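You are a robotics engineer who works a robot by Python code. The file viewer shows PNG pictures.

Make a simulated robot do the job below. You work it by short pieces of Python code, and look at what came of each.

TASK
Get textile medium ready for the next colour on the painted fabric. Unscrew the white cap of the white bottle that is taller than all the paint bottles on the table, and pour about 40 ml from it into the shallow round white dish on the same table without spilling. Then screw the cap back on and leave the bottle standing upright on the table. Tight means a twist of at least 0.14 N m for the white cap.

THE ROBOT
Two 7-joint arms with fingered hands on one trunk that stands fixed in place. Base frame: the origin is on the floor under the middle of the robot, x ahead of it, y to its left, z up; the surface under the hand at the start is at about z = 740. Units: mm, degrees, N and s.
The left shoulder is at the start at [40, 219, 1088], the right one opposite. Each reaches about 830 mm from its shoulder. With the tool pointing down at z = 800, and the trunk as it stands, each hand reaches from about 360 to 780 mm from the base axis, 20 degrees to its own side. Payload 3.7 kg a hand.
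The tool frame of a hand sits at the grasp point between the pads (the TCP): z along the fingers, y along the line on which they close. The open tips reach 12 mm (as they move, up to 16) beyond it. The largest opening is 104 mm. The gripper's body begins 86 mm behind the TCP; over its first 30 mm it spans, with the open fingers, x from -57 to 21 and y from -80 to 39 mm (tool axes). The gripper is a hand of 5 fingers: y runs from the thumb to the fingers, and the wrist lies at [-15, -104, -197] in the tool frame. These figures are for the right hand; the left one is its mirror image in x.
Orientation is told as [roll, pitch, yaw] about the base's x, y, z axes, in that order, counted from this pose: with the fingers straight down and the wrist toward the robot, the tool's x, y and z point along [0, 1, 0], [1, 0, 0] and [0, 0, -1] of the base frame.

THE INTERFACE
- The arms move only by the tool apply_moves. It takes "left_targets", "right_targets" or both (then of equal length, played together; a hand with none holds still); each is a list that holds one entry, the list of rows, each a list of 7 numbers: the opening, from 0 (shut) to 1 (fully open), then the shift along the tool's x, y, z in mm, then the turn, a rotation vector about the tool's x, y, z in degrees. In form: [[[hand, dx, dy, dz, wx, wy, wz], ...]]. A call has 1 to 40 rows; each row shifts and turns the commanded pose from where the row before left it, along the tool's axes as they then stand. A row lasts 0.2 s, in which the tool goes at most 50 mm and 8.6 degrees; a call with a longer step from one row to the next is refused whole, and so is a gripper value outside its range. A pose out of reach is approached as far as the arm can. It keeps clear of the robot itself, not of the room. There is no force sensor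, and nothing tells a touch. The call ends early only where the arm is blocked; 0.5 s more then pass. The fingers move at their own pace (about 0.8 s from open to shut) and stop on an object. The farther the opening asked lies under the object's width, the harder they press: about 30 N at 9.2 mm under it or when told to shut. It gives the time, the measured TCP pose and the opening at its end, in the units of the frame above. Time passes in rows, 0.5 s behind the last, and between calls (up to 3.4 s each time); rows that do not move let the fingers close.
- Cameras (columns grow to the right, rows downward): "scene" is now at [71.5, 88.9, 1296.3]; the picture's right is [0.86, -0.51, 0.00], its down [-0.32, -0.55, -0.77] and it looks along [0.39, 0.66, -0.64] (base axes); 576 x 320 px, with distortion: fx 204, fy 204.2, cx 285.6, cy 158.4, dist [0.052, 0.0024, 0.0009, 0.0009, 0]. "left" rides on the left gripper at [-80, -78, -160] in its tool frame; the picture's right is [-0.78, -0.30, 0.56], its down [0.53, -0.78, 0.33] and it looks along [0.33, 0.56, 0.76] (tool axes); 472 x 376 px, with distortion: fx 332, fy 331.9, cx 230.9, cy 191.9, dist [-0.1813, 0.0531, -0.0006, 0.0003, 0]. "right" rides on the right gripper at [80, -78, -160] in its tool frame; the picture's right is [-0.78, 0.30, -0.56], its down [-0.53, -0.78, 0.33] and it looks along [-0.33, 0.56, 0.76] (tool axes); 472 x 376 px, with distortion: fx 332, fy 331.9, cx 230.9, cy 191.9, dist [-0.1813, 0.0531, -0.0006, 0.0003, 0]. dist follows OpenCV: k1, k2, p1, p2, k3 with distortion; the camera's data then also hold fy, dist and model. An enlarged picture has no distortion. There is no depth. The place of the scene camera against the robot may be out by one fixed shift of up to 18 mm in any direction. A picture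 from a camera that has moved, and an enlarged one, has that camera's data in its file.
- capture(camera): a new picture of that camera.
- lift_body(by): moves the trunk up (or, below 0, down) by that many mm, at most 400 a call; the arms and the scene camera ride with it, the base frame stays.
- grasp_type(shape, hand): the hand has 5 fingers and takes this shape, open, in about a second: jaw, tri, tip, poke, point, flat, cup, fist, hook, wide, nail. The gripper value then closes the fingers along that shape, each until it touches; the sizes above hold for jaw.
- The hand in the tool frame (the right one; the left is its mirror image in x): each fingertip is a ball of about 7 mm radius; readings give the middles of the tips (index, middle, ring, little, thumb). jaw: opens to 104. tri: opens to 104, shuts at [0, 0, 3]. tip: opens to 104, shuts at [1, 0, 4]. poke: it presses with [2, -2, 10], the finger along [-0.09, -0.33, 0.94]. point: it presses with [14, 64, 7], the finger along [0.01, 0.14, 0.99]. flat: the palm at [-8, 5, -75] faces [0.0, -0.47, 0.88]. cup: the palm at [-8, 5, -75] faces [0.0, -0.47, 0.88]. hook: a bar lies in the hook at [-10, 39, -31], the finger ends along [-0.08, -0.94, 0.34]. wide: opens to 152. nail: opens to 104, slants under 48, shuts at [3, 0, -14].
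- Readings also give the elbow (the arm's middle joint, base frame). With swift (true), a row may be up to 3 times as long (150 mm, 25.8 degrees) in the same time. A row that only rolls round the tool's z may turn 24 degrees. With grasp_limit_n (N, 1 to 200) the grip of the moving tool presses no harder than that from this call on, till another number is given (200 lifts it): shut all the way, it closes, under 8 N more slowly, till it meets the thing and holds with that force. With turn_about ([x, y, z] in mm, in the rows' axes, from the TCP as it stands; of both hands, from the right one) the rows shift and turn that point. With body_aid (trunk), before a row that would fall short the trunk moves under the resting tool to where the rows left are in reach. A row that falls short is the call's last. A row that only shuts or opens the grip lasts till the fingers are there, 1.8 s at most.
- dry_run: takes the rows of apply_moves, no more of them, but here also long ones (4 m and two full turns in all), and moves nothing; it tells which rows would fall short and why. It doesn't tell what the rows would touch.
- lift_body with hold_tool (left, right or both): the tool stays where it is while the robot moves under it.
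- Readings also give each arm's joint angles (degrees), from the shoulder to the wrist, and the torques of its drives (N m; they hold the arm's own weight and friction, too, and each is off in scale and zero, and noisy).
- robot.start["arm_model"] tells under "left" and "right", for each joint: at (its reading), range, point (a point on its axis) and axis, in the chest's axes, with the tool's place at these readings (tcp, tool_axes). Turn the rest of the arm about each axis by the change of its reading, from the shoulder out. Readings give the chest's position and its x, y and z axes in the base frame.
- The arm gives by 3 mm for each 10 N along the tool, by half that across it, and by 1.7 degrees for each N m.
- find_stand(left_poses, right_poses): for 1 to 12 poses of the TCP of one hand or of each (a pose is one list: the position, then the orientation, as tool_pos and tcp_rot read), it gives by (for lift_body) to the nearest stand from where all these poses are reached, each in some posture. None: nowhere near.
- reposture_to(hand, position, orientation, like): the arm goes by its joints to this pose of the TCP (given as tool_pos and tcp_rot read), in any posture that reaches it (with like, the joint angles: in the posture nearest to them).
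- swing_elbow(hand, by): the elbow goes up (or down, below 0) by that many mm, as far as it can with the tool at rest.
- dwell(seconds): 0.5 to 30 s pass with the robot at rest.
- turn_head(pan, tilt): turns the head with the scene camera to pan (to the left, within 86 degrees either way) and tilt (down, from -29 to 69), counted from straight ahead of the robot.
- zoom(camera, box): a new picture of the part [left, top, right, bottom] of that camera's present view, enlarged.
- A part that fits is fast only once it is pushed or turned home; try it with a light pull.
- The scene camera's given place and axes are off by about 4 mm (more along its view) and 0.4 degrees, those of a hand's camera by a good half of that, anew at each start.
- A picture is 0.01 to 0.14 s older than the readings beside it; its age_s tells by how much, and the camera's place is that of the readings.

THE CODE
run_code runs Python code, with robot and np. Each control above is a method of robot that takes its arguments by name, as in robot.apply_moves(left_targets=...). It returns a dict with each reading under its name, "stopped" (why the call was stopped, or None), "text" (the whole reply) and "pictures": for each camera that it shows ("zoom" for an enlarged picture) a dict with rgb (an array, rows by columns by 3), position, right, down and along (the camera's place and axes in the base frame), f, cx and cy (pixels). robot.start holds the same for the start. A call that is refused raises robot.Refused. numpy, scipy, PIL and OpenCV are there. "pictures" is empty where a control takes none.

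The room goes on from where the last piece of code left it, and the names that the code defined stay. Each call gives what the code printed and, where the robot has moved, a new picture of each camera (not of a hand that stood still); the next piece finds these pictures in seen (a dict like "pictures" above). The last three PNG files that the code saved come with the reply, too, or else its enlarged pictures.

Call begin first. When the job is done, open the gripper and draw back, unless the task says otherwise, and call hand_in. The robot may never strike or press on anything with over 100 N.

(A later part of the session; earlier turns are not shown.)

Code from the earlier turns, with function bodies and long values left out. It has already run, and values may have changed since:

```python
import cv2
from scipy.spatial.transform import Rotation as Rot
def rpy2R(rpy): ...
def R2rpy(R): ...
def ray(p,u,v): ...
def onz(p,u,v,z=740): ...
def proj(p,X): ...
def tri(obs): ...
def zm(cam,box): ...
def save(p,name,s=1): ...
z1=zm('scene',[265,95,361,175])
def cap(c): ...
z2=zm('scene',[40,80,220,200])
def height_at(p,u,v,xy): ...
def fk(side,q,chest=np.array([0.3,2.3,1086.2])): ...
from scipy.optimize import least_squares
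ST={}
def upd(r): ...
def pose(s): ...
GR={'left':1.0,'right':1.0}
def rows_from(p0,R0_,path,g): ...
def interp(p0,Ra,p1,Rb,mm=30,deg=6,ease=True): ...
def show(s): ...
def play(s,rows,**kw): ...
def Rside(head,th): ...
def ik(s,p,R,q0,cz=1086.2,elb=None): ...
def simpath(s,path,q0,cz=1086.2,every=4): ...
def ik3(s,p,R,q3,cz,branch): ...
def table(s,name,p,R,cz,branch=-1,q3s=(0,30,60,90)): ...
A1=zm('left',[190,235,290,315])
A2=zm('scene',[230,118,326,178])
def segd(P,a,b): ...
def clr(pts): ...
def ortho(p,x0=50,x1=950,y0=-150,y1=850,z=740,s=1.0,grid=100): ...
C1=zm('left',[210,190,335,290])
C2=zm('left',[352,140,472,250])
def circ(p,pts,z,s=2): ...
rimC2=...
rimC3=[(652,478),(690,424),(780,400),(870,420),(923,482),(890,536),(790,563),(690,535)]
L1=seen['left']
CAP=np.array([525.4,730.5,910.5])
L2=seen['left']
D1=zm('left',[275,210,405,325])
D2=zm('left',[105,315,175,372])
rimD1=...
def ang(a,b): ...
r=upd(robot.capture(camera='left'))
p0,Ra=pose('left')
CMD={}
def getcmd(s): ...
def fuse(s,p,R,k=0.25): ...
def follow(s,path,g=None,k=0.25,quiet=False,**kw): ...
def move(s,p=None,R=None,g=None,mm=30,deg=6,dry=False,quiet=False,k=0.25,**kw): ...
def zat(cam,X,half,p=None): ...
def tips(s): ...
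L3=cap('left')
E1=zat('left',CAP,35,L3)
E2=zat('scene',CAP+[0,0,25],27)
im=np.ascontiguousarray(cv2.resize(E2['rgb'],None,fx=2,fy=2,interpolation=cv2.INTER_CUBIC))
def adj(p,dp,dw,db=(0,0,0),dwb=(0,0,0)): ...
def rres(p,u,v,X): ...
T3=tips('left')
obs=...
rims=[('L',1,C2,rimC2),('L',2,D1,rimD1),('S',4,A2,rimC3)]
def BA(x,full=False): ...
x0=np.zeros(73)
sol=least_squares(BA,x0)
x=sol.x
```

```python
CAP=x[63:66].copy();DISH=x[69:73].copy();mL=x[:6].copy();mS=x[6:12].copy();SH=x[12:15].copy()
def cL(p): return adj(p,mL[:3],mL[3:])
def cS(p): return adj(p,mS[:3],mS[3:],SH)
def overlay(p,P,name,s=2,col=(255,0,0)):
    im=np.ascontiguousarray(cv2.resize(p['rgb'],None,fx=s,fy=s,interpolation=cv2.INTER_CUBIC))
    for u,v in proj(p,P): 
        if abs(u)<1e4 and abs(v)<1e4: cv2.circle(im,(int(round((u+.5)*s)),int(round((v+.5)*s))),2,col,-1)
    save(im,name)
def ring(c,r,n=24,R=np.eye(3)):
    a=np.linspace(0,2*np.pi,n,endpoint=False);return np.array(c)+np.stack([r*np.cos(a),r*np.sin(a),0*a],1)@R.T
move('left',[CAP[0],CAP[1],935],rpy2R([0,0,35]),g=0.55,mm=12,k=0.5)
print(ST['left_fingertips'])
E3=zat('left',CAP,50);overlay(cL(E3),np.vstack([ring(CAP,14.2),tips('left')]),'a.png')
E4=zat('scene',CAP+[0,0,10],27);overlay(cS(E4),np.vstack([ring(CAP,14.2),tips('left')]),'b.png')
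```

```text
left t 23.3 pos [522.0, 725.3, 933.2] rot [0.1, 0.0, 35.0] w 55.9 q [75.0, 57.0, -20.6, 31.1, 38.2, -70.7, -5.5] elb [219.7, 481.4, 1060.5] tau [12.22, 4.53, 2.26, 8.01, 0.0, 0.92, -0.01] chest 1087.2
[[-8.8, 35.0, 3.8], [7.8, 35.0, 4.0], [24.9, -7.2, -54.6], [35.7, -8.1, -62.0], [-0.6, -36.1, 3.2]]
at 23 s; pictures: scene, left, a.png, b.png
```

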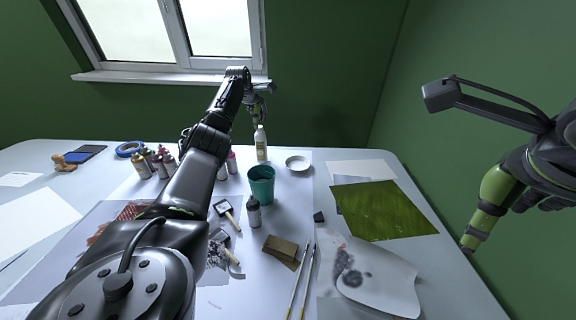

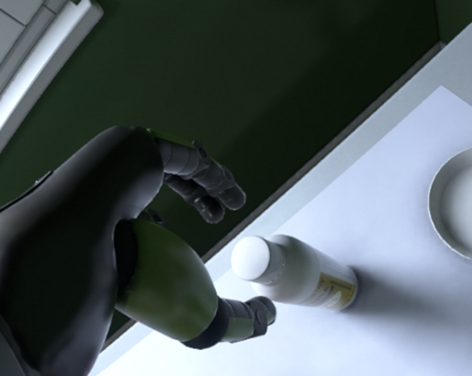

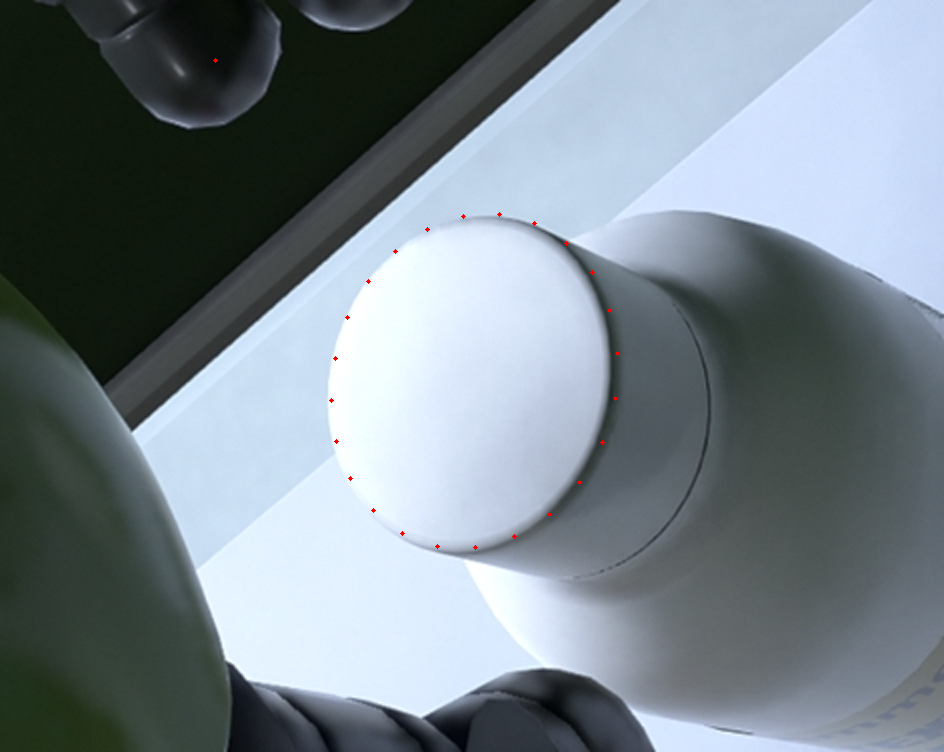

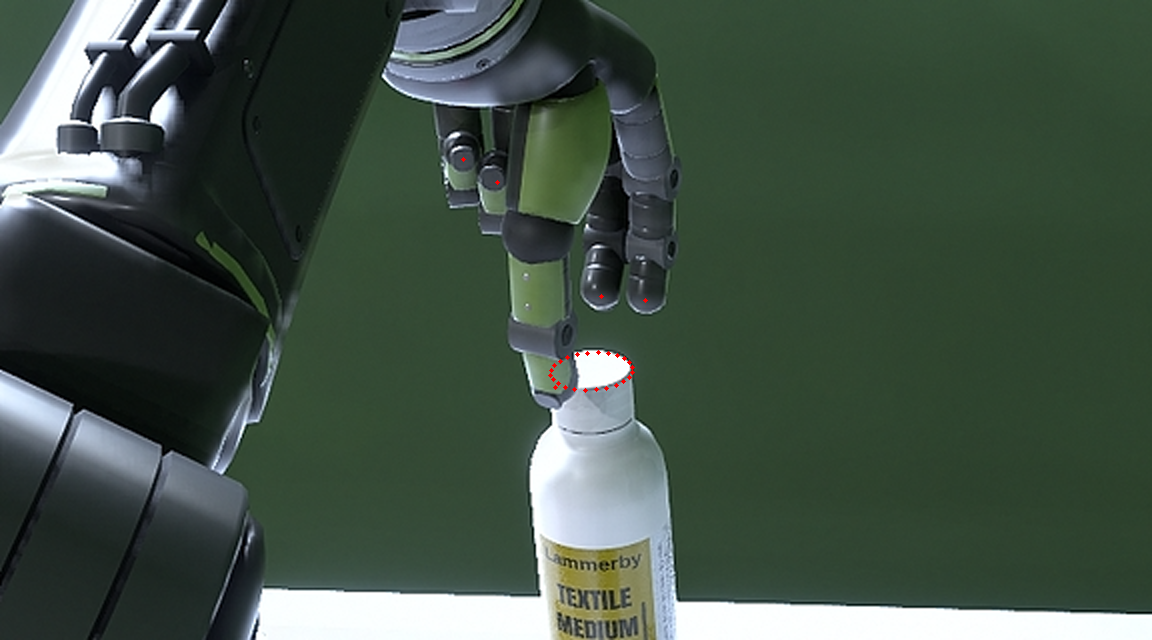

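```python
move('left',[CAP[0],CAP[1]+0.3,911],rpy2R([0,0,35]),mm=8)
def grip(s,g,n=1,**kw):
    GR[s]=g;r=play(s,[[g,0,0,0,0,0,0]]*n,**kw);show(s);print(ST[s+'_fingertips']);return r
grip('left',0.36)
grip('left',0.0,2,grasp_limit_n=20)
E3=zat('left',CAP,60);overlay(cL(E3),np.vstack([ring(CAP,14.2),tips('left')]),'a.png')
E4=zat('scene',CAP+[0,0,-50],35);overlay(cS(E4),np.vstack([ring(CAP,14.2),tips('left')]),'b.png')
```

```text
left t 24.8 pos [524.3, 725.7, 910.3] rot [0.2, 0.0, 35.0] w 57.2 q [71.7, 56.7, -19.6, 30.5, 39.3, -68.1, -5.7] elb [215.5, 484.5, 1050.7] tau [11.61, 6.91, 2.95, 7.99, 0.15, 0.77, 0.04] chest 1087.2
left t 26.0 pos [524.2, 725.8, 910.5] rot [0.1, 0.0, 35.0] w 36.6 q [71.8, 56.7, -19.5, 30.5, 39.3, -68.1, -5.7] elb [216.4, 480.2, 1049.2] tau [11.32, 6.12, 2.65, 8.05, 0.08, 0.79, -0.01] chest 1087.2
[[-9.4, 26.0, 3.7], [9.0, 25.9, 4.3], [24.9, -7.2, -54.6], [35.7, -8.1, -62.0], [-0.1, -25.8, 3.0]]
left t 27.7 pos [524.3, 725.7, 910.3] rot [0.1, 0.0, 35.0] w 20.6 q [71.7, 56.7, -19.5, 30.5, 39.3, -68.1, -5.7] elb [216.4, 480.2, 1049.2] tau [11.7, 6.91, 2.41, 7.76, 0.06, 0.84, -0.04] chest 1087.2
[[-7.6, 15.8, 4.0], [9.4, 16.6, 3.5], [25.2, -7.9, -62.4], [35.9, -7.5, -67.9], [0.7, -18.3, 2.4]]
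at 28 s; pictures: scene, left, a.png, b.png
```

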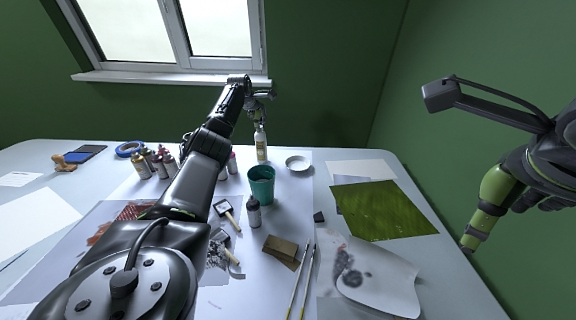

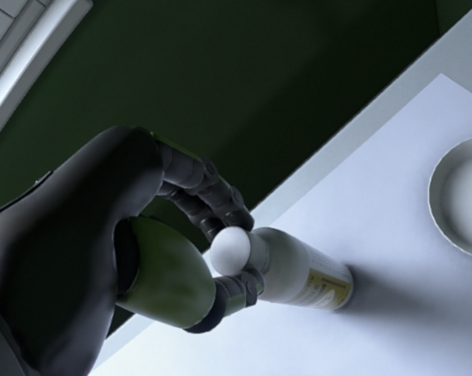

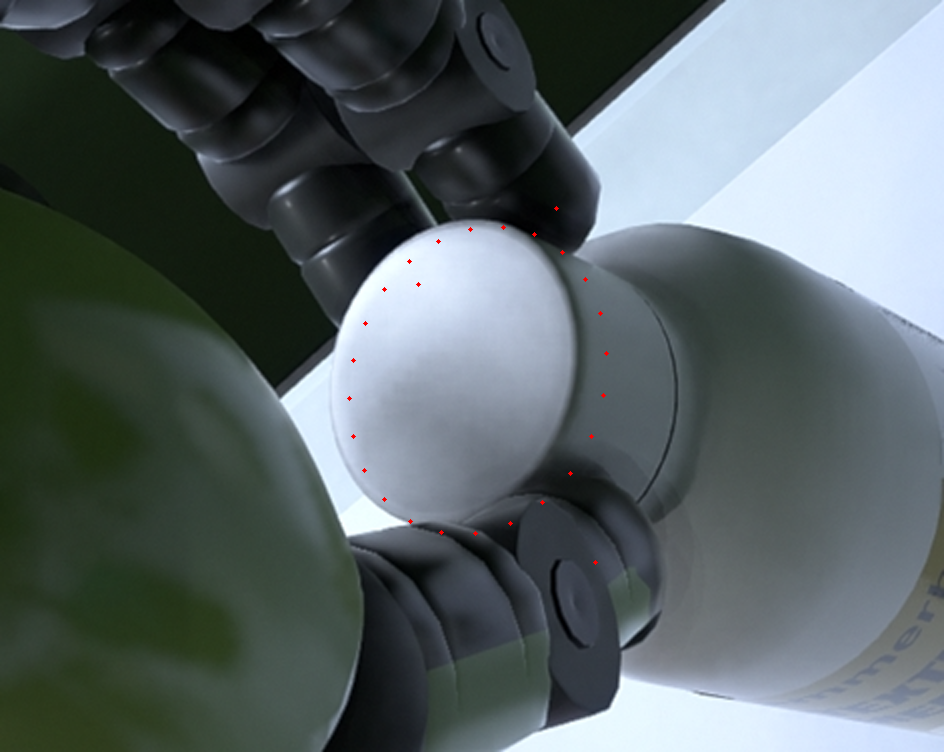

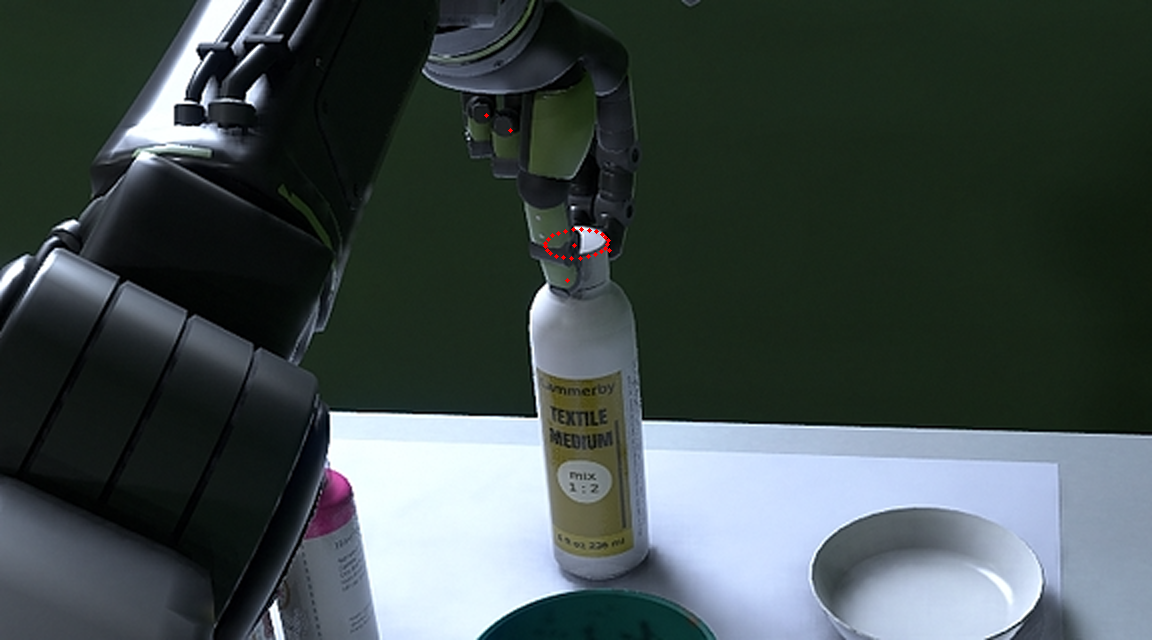

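```python
p0,Ra=getcmd('left');PICK=(p0.copy(),Ra.copy())
move('left',p0+[0,0,25],mm=7)
E4=zat('scene',CAP+[0,0,-60],35);save(E4,'b.png',2)
print(ST['left_fingertips'])
```

```text
left t 29.2 pos [522.6, 727.6, 935.6] rot [0.1, 0.0, 35.0] w 20.1 q [76.1, 56.7, -20.5, 30.0, 37.6, -70.6, -6.2] elb [221.3, 481.1, 1065.8] tau [12.05, 5.44, 2.63, 8.54, 0.17, 1.0, 0.02] chest 1087.2
[[-7.6, 15.8, 4.0], [9.4, 16.6, 3.5], [24.9, -4.2, -65.6], [36.2, -6.3, -71.1], [0.7, -18.3, 2.4]]
at 29 s; pictures: scene, left, b.png
```

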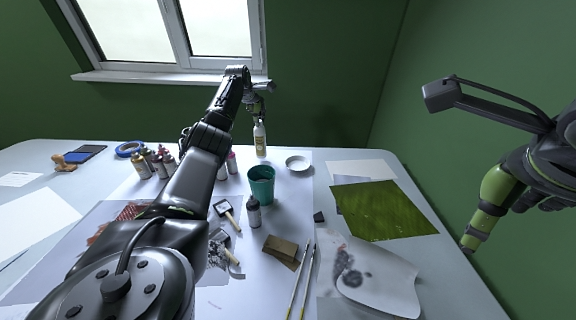

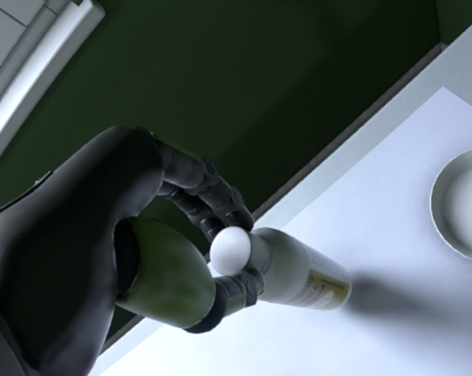

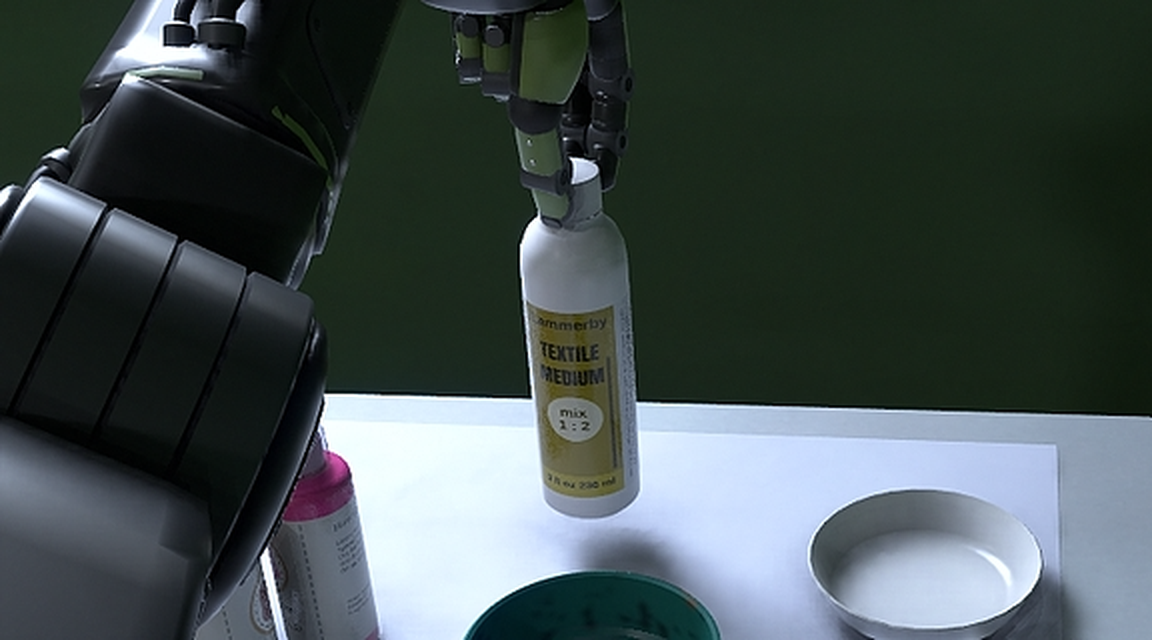

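```python
def lift(by,**kw):
    z0=ST['chest position'][2];r=upd(robot.lift_body(by=by,**kw));dz=ST['chest position'][2]-z0
    for s in list(CMD):
        p,R=CMD[s]
        if kw.get('hold_tool') not in (s,'both'): p=p+[0,0,by]
        fuse(s,p,R)
    print(r['stopped'],dz,ST['trunk travel left (down, up)']);return r
lift(90);show('left')
SPOT=np.array([550,382.])
t=move('left',[SPOT[0],SPOT[1],990],rpy2R([0,0,20]),dry=True)
if t.startswith('every'): move('left',[SPOT[0],SPOT[1],990],rpy2R([0,0,20]),mm=20)
upd(robot.turn_head(pan=35,tilt=42))
```

```text
None 90.29999999999995 [-415.0, 56.0]
left t 30.9 pos [523.0, 727.0, 1025.4] rot [0.1, 0.1, 35.0] w 20.1 q [76.5, 57.3, -23.5, 30.0, 40.0, -70.2, -5.6] elb [219.2, 479.7, 1156.2] tau [12.19, 5.43, 2.82, 8.93, 0.18, 0.93, 0.06] chest 1177.5
every row is in reach
left fingertips at the last pose, as now bent (base frame): [[568.0, 380.0, 987.0], [563.0, 397.0, 988.0], [537.0, 405.0, 1057.0], [531.0, 415.0, 1062.0], [533.0, 376.0, 988.0]]
left t 36.8 pos [549.6, 381.4, 991.6] rot [0.1, 0.0, 20.1] w 20.1 q [47.8, 50.4, -26.0, 98.8, 39.4, -92.4, 39.4] elb [207.2, 458.0, 1052.2] tau [12.83, 7.6, 7.35, 5.02, -0.59, 0.81, 0.05] chest 1178.0
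at 38 s; pictures: scene, right, left
```

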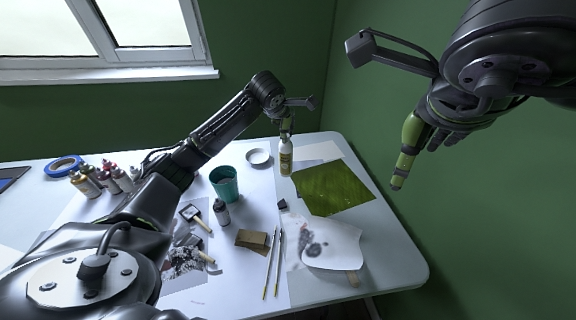

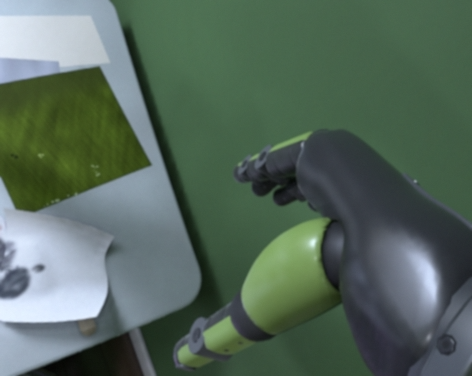

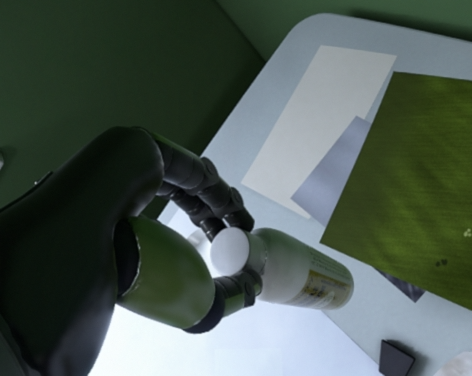

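```python
move('left',[SPOT[0],SPOT[1],925],rpy2R([0,0,20]),mm=15)
E4=zat('scene',[*SPOT,820],35);overlay(cS(E4),np.vstack([ring([*SPOT,740],25),ring([*SPOT,755],25),ring([*SPOT,880],25)]),'b.png')
E3=zat('left',[*SPOT,800],90);overlay(cL(E3),np.vstack([ring([*SPOT,740],25),ring([*SPOT,755],25)]),'a.png')
```

```text
left t 39.7 pos [548.9, 382.9, 926.5] rot [0.1, 0.0, 20.1] w 20.0 q [39.3, 50.3, -26.5, 98.0, 35.8, -84.0, 41.3] elb [186.7, 457.1, 1026.9] tau [12.85, 8.72, 7.5, 5.5, -0.63, 0.64, -0.04] chest 1178.0
at 40 s; pictures: scene, left, b.png, a.png
```

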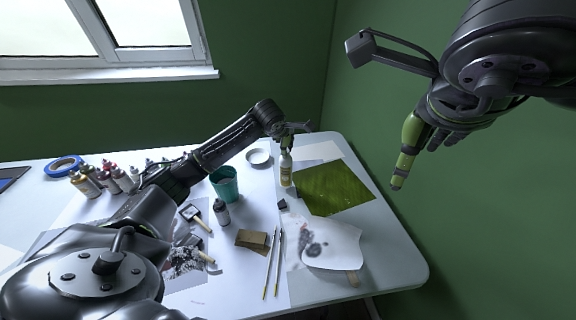

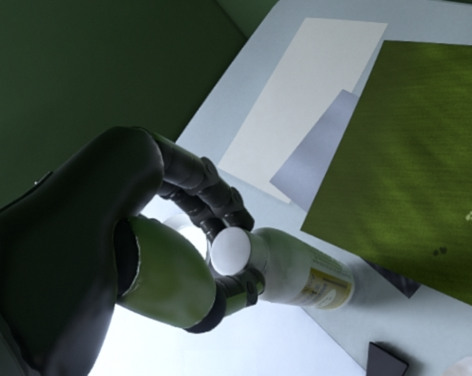

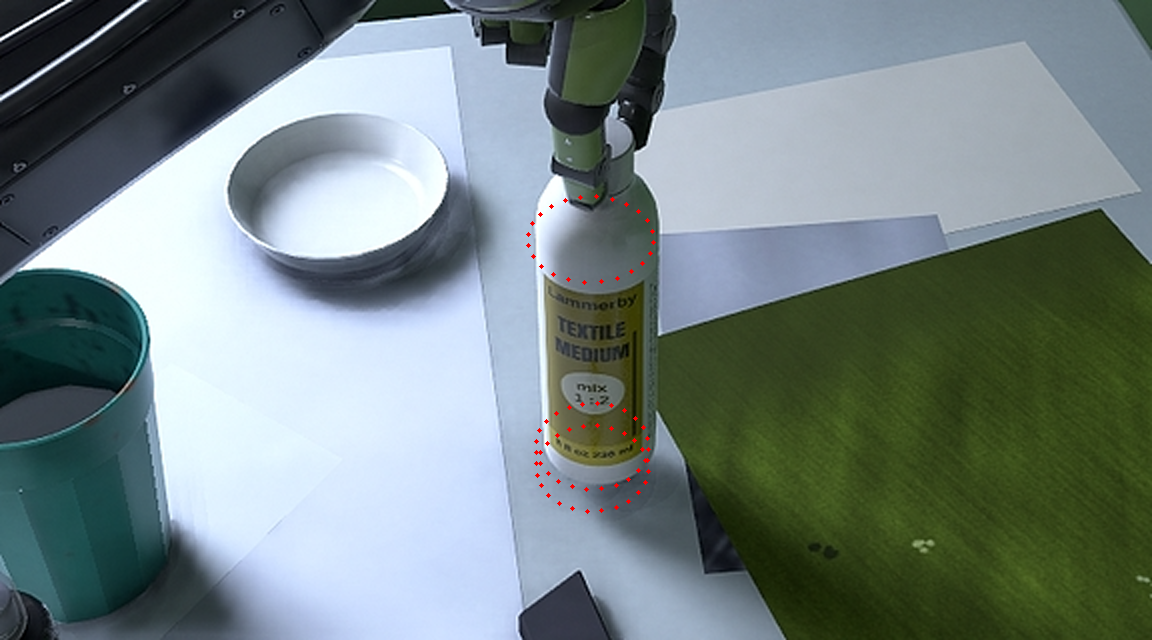

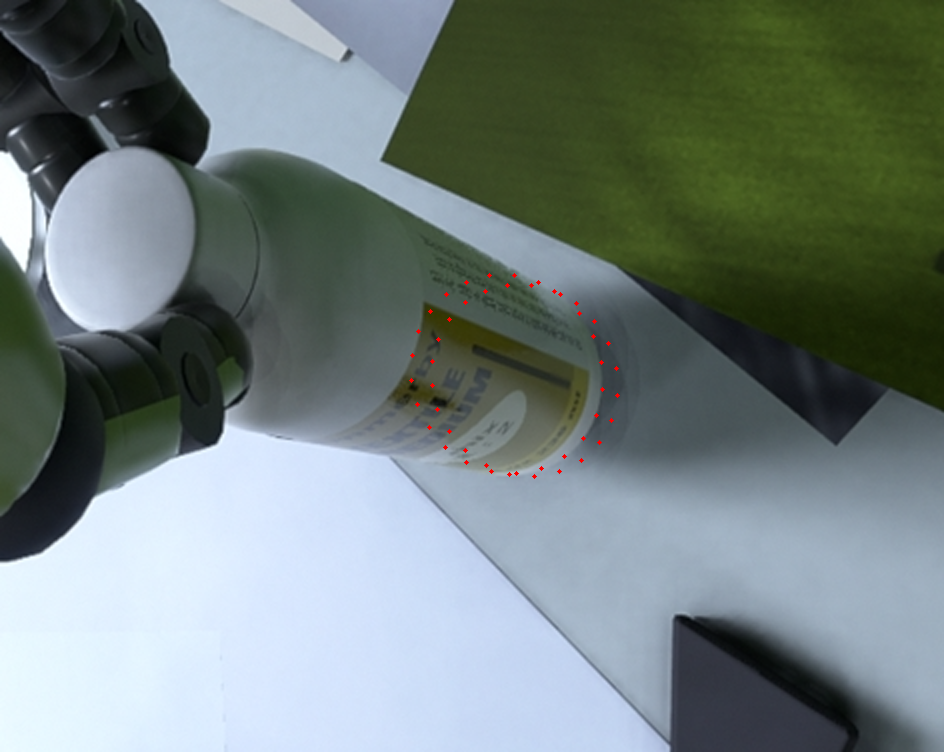

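```python
move('left',[SPOT[0],SPOT[1],908.5],rpy2R([0,0,20]),mm=4,k=0.1)
F0=zat('left',[*SPOT,860],90);save(F0,'a.png',2)
grip('left',0.3,1);grip('left',0.6,1)
move('left',[SPOT[0],SPOT[1],960],mm=15)
F1=zat('left',[*SPOT,860],70);overlay(cL(F1),np.vstack([ring([*SPOT,740],25),ring([*SPOT,917],14.2)]),'b.png')
F2=zat('scene',[*SPOT,830],35);overlay(cS(F2),np.vstack([ring([*SPOT,740],25),ring([*SPOT,917],14.2)]),'c.png')
```

```text
left t 41.6 pos [550.6, 381.9, 909.4] rot [0.1, -0.1, 20.2] w 20.0 q [37.4, 50.0, -26.7, 97.4, 34.7, -81.8, 41.7] elb [180.2, 458.3, 1019.7] tau [11.35, 8.48, 6.26, 4.51, -0.5, 0.54, -0.1] chest 1177.1
left t 42.9 pos [550.8, 381.6, 908.8] rot [0.1, 0.0, 20.1] w 32.1 q [37.3, 49.9, -26.7, 97.3, 34.7, -81.6, 41.6] elb [180.2, 458.3, 1019.7] tau [11.23, 9.83, 6.89, 5.0, -0.45, 0.61, -0.04] chest 1177.1
[[-8.8, 21.2, 3.8], [9.6, 23.1, 3.8], [25.2, -5.8, -60.6], [35.9, -8.3, -65.8], [-0.3, -24.5, 3.5]]
left t 43.8 pos [550.9, 381.8, 908.9] rot [0.1, 0.0, 20.2] w 61.5 q [37.3, 50.0, -26.7, 97.3, 34.7, -81.6, 41.6] elb [180.2, 458.3, 1019.7] tau [11.27, 8.91, 6.92, 5.38, -0.48, 0.6, 0.02] chest 1177.1
[[-9.5, 37.6, 3.5], [9.1, 39.0, 2.6], [24.9, -7.7, -56.2], [36.5, -8.1, -62.8], [-0.3, -38.3, 2.8]]
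left t 45.3 pos [549.0, 382.7, 961.4] rot [0.1, 0.0, 20.2] w 61.6 q [43.2, 50.4, -25.5, 98.9, 37.6, -88.7, 40.1] elb [197.1, 457.0, 1040.3] tau [11.84, 7.53, 6.57, 4.54, -0.45, 0.53, -0.09] chest 1177.1
at 45 s; pictures: scene, left, a.png, b.png, c.png
```

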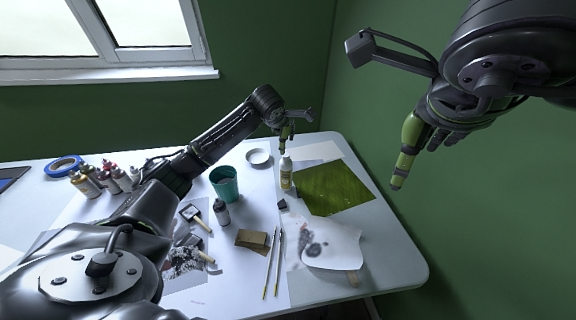

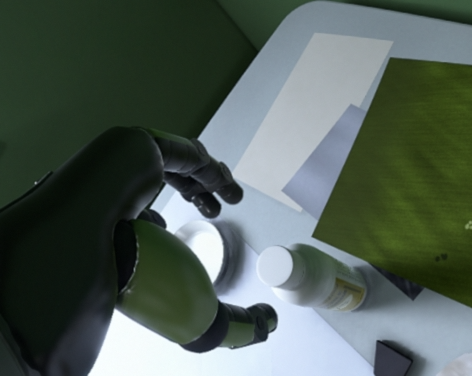

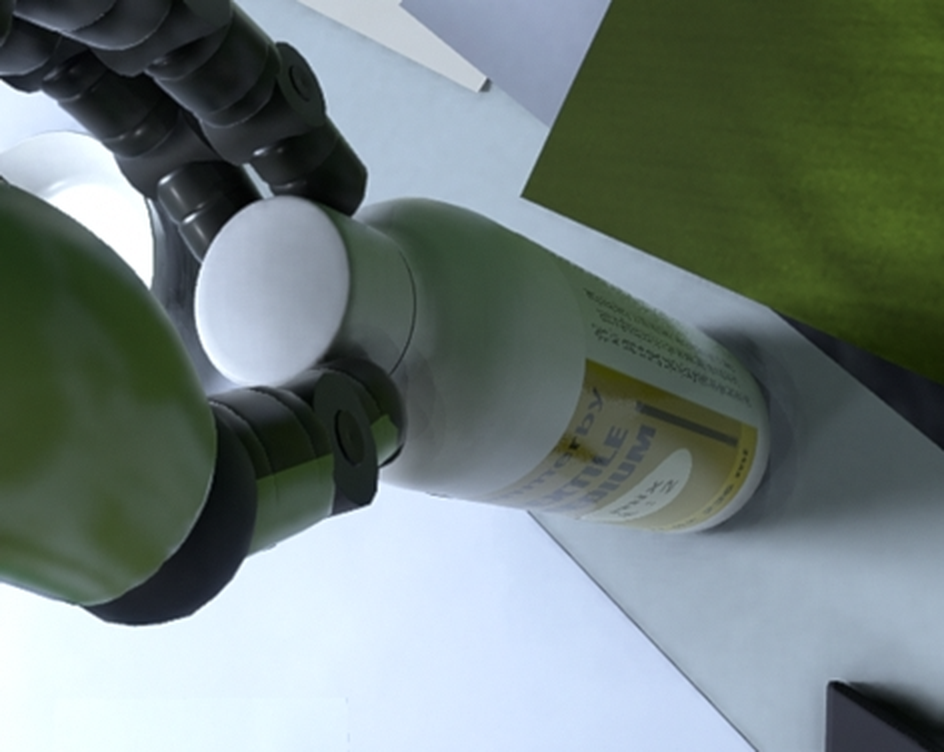

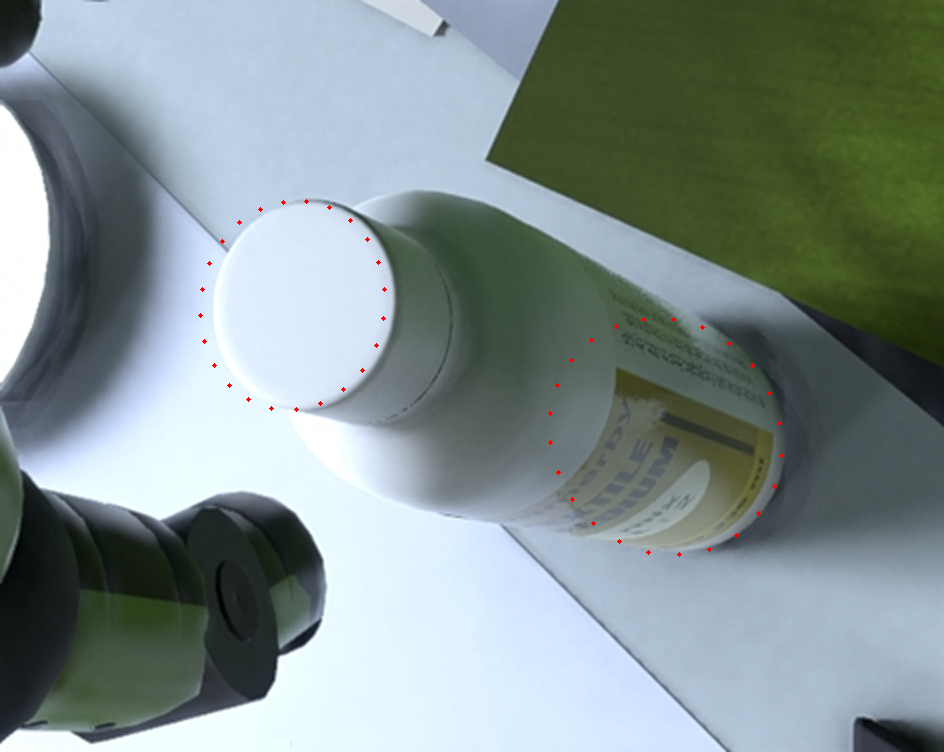

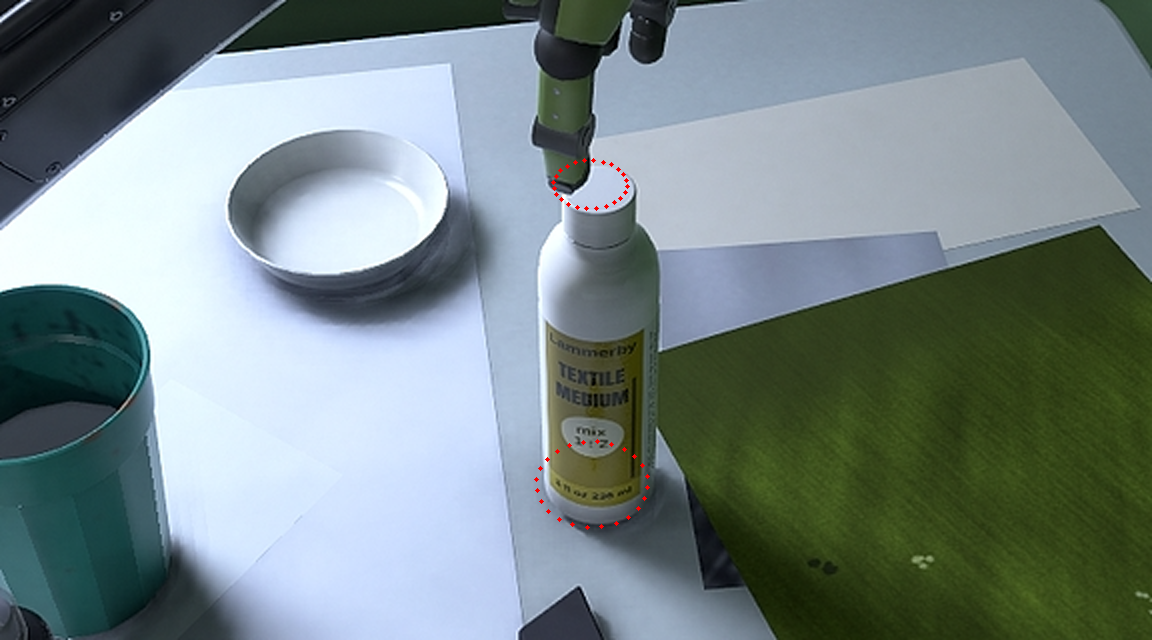

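```python
print(circ(cL(F1),[(213,305),(240,232),(312,199),(372,225),(396,295),(370,372),(300,409),(235,378)],916.5))
BOT=np.array([551,380.5])
move('left',[545,380,1020],mm=25)
r=upd(robot.grasp_type(shape='jaw',hand='left'));GR['left']=1
Rg=Rside(-5,14)
p0,Ra=getcmd('left')
pa=interp(p0,Ra,np.array([*BOT,1010]),Rg)+interp(np.array([*BOT,1010]),Rg,np.array([*BOT,835]),Rg)
simpath('left',pa,ST['left_joint angles'],cz=1177)
print(len(pa),robot.dry_run(left_targets=[rows_from(p0,Ra,pa,1)])['text'])
```

```text
(array([549.93, 380.21]), np.float64(14.151586040240852), np.float64(0.1703437610292532))
left t 46.6 pos [544.9, 378.7, 1021.6] rot [0.1, 0.0, 20.2] w 61.6 q [50.8, 50.2, -24.6, 100.0, 40.6, -97.1, 38.7] elb [214.8, 459.7, 1059.5] tau [11.95, 6.54, 6.53, 4.1, -0.39, 0.59, -0.03] chest 1177.1
0 [ 50.  50. -24. 100.  40. -96.  40.] err 0.0 elb [ 211.  458. 1058.] wr [ 438.  359. 1216.]
4 [ 36.  52. -13. 109.  35. -86.  58.] err 0.0 elb [ 172.  466. 1028.] wr [ 399.  366. 1186.]
8 [ 21.  47.  -3. 116.  22. -78.  77.] err 0.0 elb [137. 451. 984.] wr [ 366.  359. 1144.]
12 [ 12.  35.   2. 120.   3. -71.  94.] err 0.0 elb [114. 403. 930.] wr [ 347.  337. 1097.]
16 [  9.  20.   4. 120. -19. -62. 110.] err 0.0 elb [105. 328. 887.] wr [ 345.  303. 1053.]
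20 [  6.  14.   5. 116. -28. -55. 118.] err 0.0 elb [ 90. 299. 875.] wr [ 348.  293. 1014.]
24 [ -0.   6.   8. 100. -45. -34. 133.] err 0.0 elb [ 58. 258. 863.] wr [348. 293. 897.]
26 [ -0.   4.  10.  95. -51. -28. 138.] err 0.0 elb [ 58. 244. 862.] wr [348. 293. 868.]
27 every row is in reach
left fingertips at the last pose, as now bent (base frame): [[561.0, 437.0, 839.0], [559.0, 439.0, 822.0], [551.0, 435.0, 807.0], [533.0, 429.0, 796.0], [549.0, 321.0, 834.0]]
at 48 s; pictures: scene, left
```

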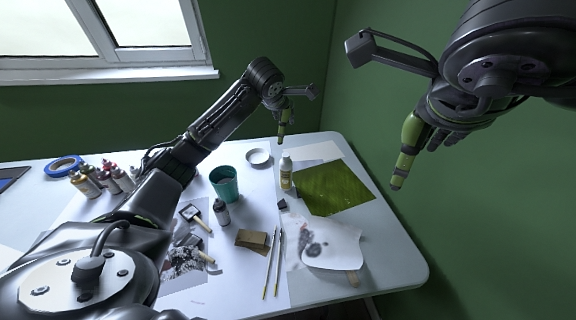

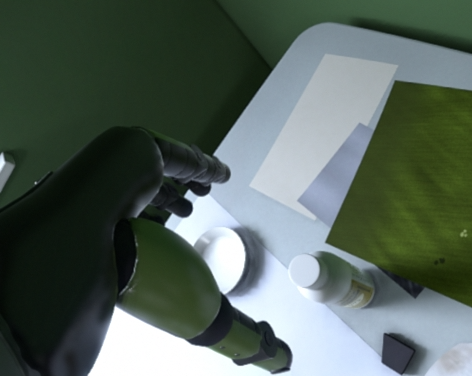

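```python
BOT=np.array([550.5,380.3])
move('left',[*BOT,1000],Rg)
```

```text
left t 51.7 pos [550.2, 380.3, 999.6] rot [-75.9, 0.3, 85.0] w 98.0 q [7.0, 17.6, 3.2, 118.9, -25.4, -59.8, 118.6] elb [97.1, 316.3, 878.9] tau [8.33, 5.64, 2.04, 8.86, -0.74, 0.87, -0.1] chest 1176.2
at 52 s; pictures: scene, left
```

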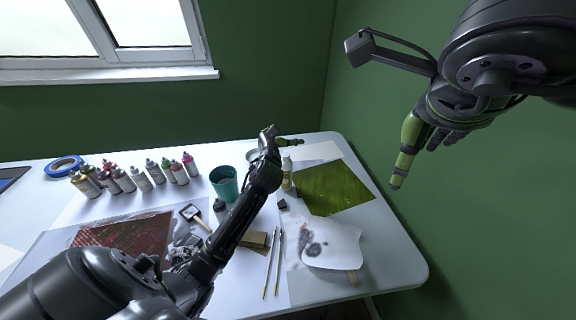

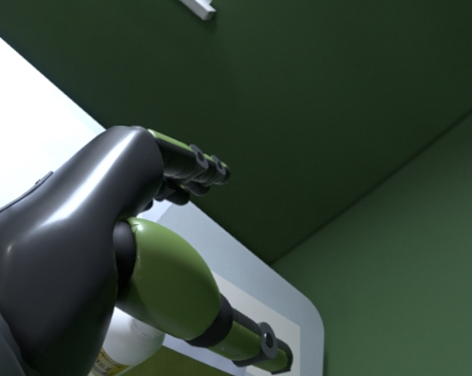

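```python
print(ST['left_fingertips'])
move('left',[BOT[0]-2,BOT[1],890],Rg,mm=20)
G1=zat('left',[*BOT,880],110);overlay(cL(G1),np.vstack([ring([*BOT,916.5],14.2),tips('left')]),'a.png')
G2=zat('scene',[480,380,850],50);save(G2,'b.png',2)
```

```text
[[-5.3, 56.6, 2.9], [10.9, 59.2, 3.1], [26.5, 60.3, 1.3], [42.9, 57.1, -19.0], [-1.3, -59.3, 1.6]]
left t 56.1 pos [549.9, 381.3, 890.3] rot [-75.8, 0.3, 84.9] w 98.0 q [-0.7, 11.2, 4.6, 105.2, -39.6, -40.6, 131.6] elb [55.5, 280.9, 863.6] tau [7.45, 4.18, 1.87, 9.24, -0.68, 0.9, -0.07] chest 1177.4
at 59 s; pictures: scene, left, a.png, b.png
```

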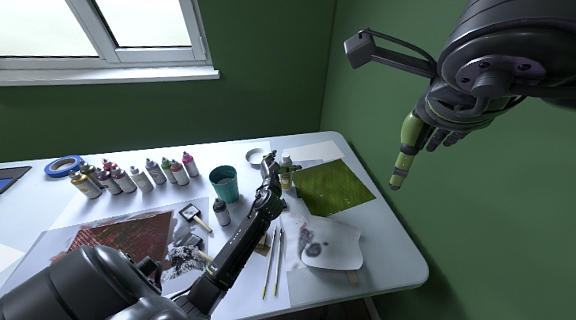

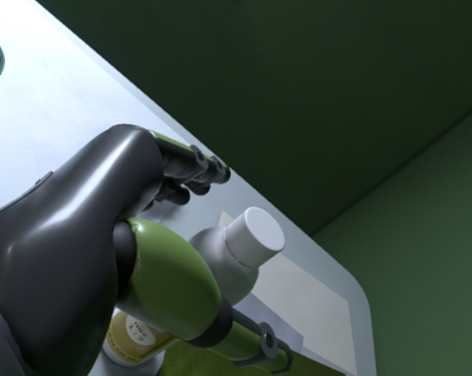

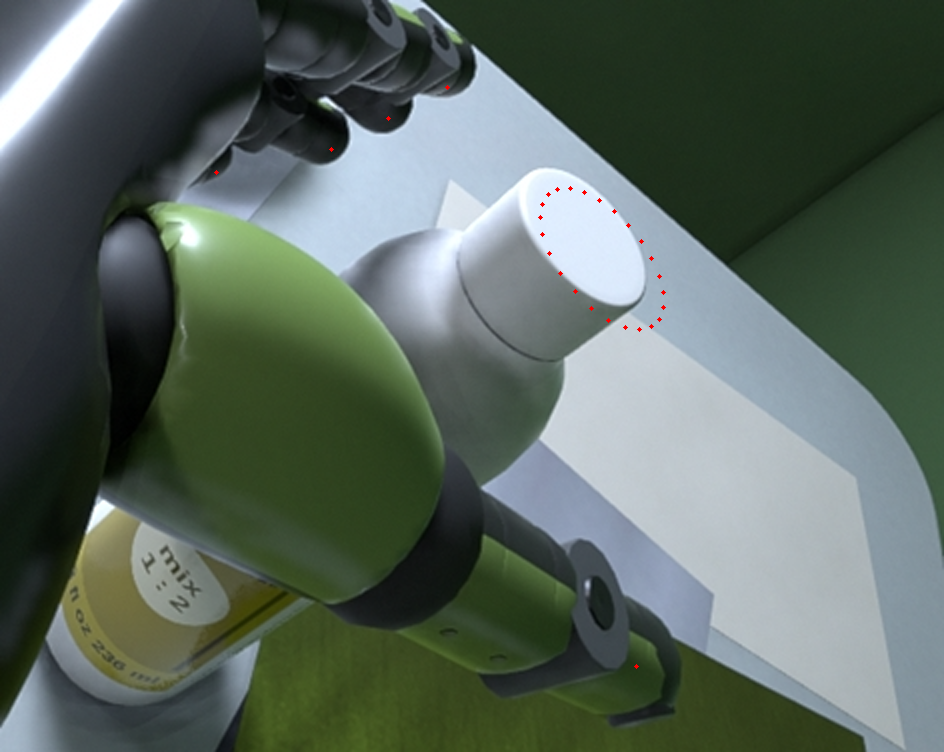

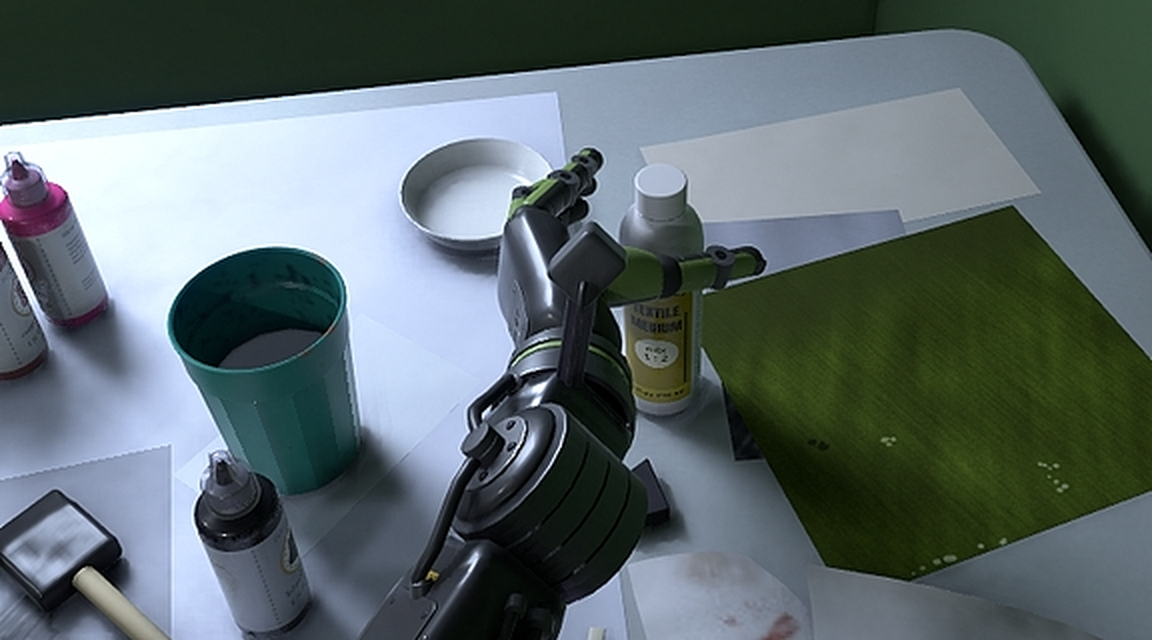

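```python
move('left',[BOT[0]-0.5,BOT[1]+0.7,836],Rg,mm=15)
grip('left',0.62,1)
G1=zat('left',[*BOT,880],110);overlay(cL(G1),np.vstack([ring([*BOT,916.5],14.2),tips('left')]),'a.png')
G2=zat('scene',[*BOT,850],30);overlay(cS(G2),np.vstack([ring([*BOT,916.5],14.2),tips('left')]),'b.png')
```

```text
left t 62.4 pos [551.2, 381.8, 836.0] rot [-76.3, -0.2, 84.9] w 98.0 q [-1.4, 9.8, 4.1, 95.2, -52.5, -33.0, 145.6] elb [51.7, 274.1, 868.1] tau [7.25, 4.23, 1.61, 10.36, -0.65, 0.5, -0.06] chest 1177.5
left t 63.9 pos [551.1, 382.1, 836.1] rot [-76.2, -0.2, 84.9] w 64.1 q [-1.4, 9.8, 4.1, 95.3, -52.4, -33.1, 145.5] elb [49.7, 273.1, 864.8] tau [6.93, 4.63, 1.64, 9.56, -0.62, 0.52, -0.1] chest 1177.5
[[-6.0, 39.7, 3.5], [11.1, 40.4, 4.5], [27.7, 39.8, -0.4], [42.3, 42.0, -11.7], [0.1, -37.7, 3.1]]
at 64 s; pictures: scene, left, a.png, b.png
```

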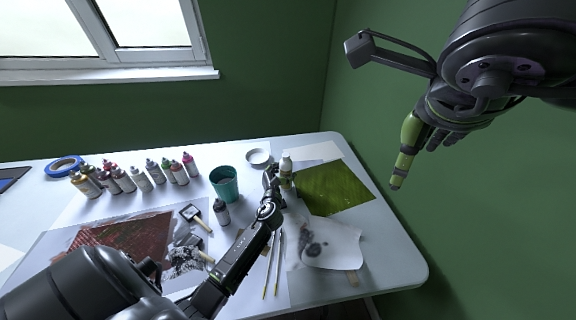

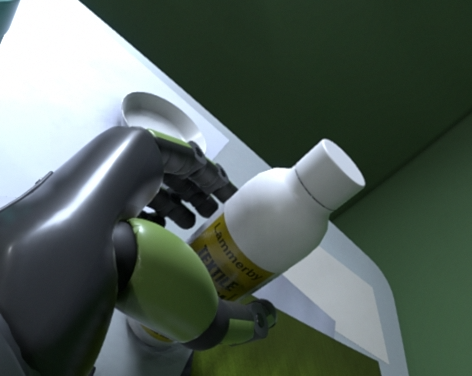

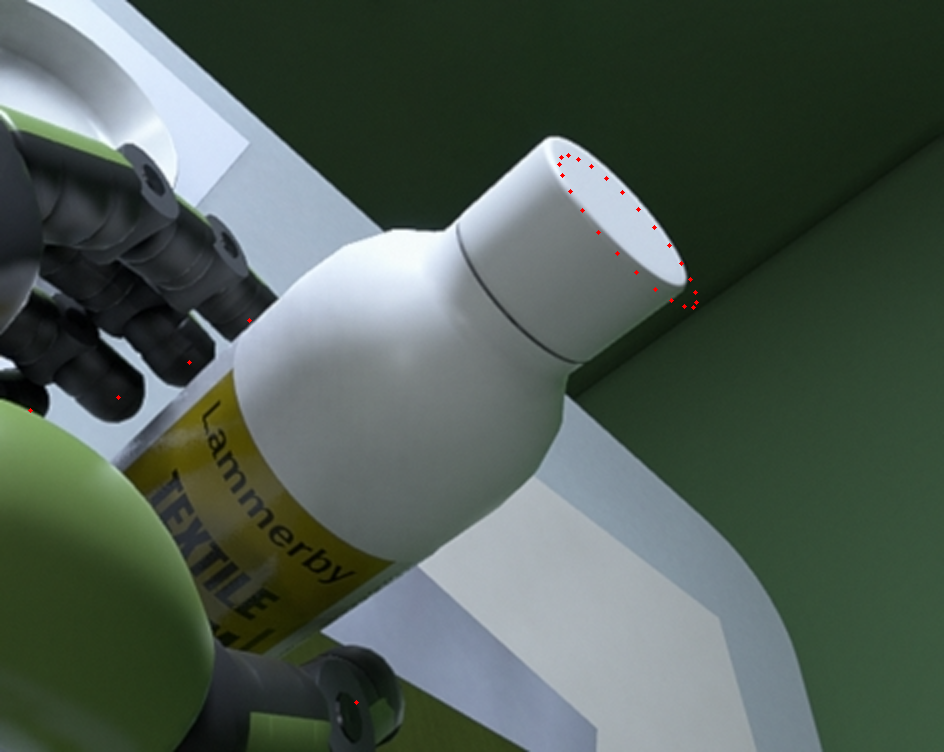

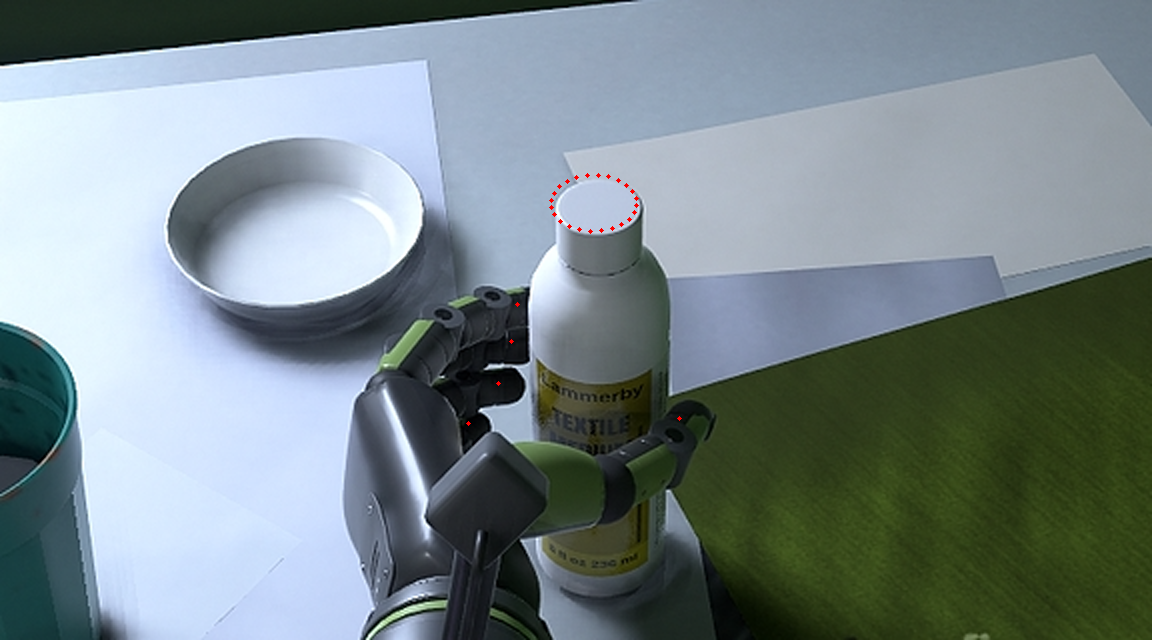

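```python
p0,Ra=getcmd('left');move('left',p0+[1.5,0,0],k=0)
grip('left',0.0,1,grasp_limit_n=6)
G3=zat('left',[*BOT,880],110);overlay(cL(G3),np.vstack([ring([*BOT,916.5],14.2),tips('left')]),'a.png')
grip('left',0.0,3,grasp_limit_n=30)
G4=zat('left',[*BOT,880],110);overlay(cL(G4),np.vstack([ring([*BOT,916.5],14.2),tips('left')]),'b.png')
G5=zat('scene',[*BOT,850],30);overlay(cS(G5),np.vstack([ring([*BOT,916.5],14.2),tips('left')]),'c.png')
```

```text
left t 64.5 pos [552.9, 381.9, 834.9] rot [-76.2, -0.2, 84.9] w 64.9 q [-1.1, 9.7, 4.1, 95.0, -52.4, -33.1, 145.4] elb [53.4, 275.4, 864.9] tau [7.29, 5.33, 1.45, 10.17, -0.56, 0.4, -0.11] chest 1177.5
left t 66.1 pos [553.0, 381.8, 835.0] rot [-76.2, -0.2, 84.9] w 42.4 q [-1.1, 9.7, 4.1, 95.0, -52.4, -33.1, 145.4] elb [53.4, 275.4, 864.9] tau [7.24, 4.01, 1.35, 10.14, -0.58, 0.55, -0.05] chest 1177.5
[[-6.1, 26.4, 3.6], [10.8, 27.7, 4.0], [27.2, 27.7, -0.3], [42.1, 24.2, -12.1], [1.0, -29.9, 3.1]]
left t 67.0 pos [552.9, 382.1, 835.3] rot [-76.2, -0.3, 84.9] w 36.1 q [-1.0, 9.8, 4.1, 95.0, -52.5, -33.1, 145.4] elb [53.4, 275.4, 864.9] tau [7.01, 4.72, 1.14, 9.12, -0.52, 0.59, 0.02] chest 1177.5
[[-6.1, 26.4, 3.6], [10.6, 27.1, 2.5], [28.1, 28.2, 0.5], [41.9, 22.0, -12.2], [0.1, -28.2, 2.9]]
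at 67 s; pictures: scene, left, a.png, b.png, c.png
```

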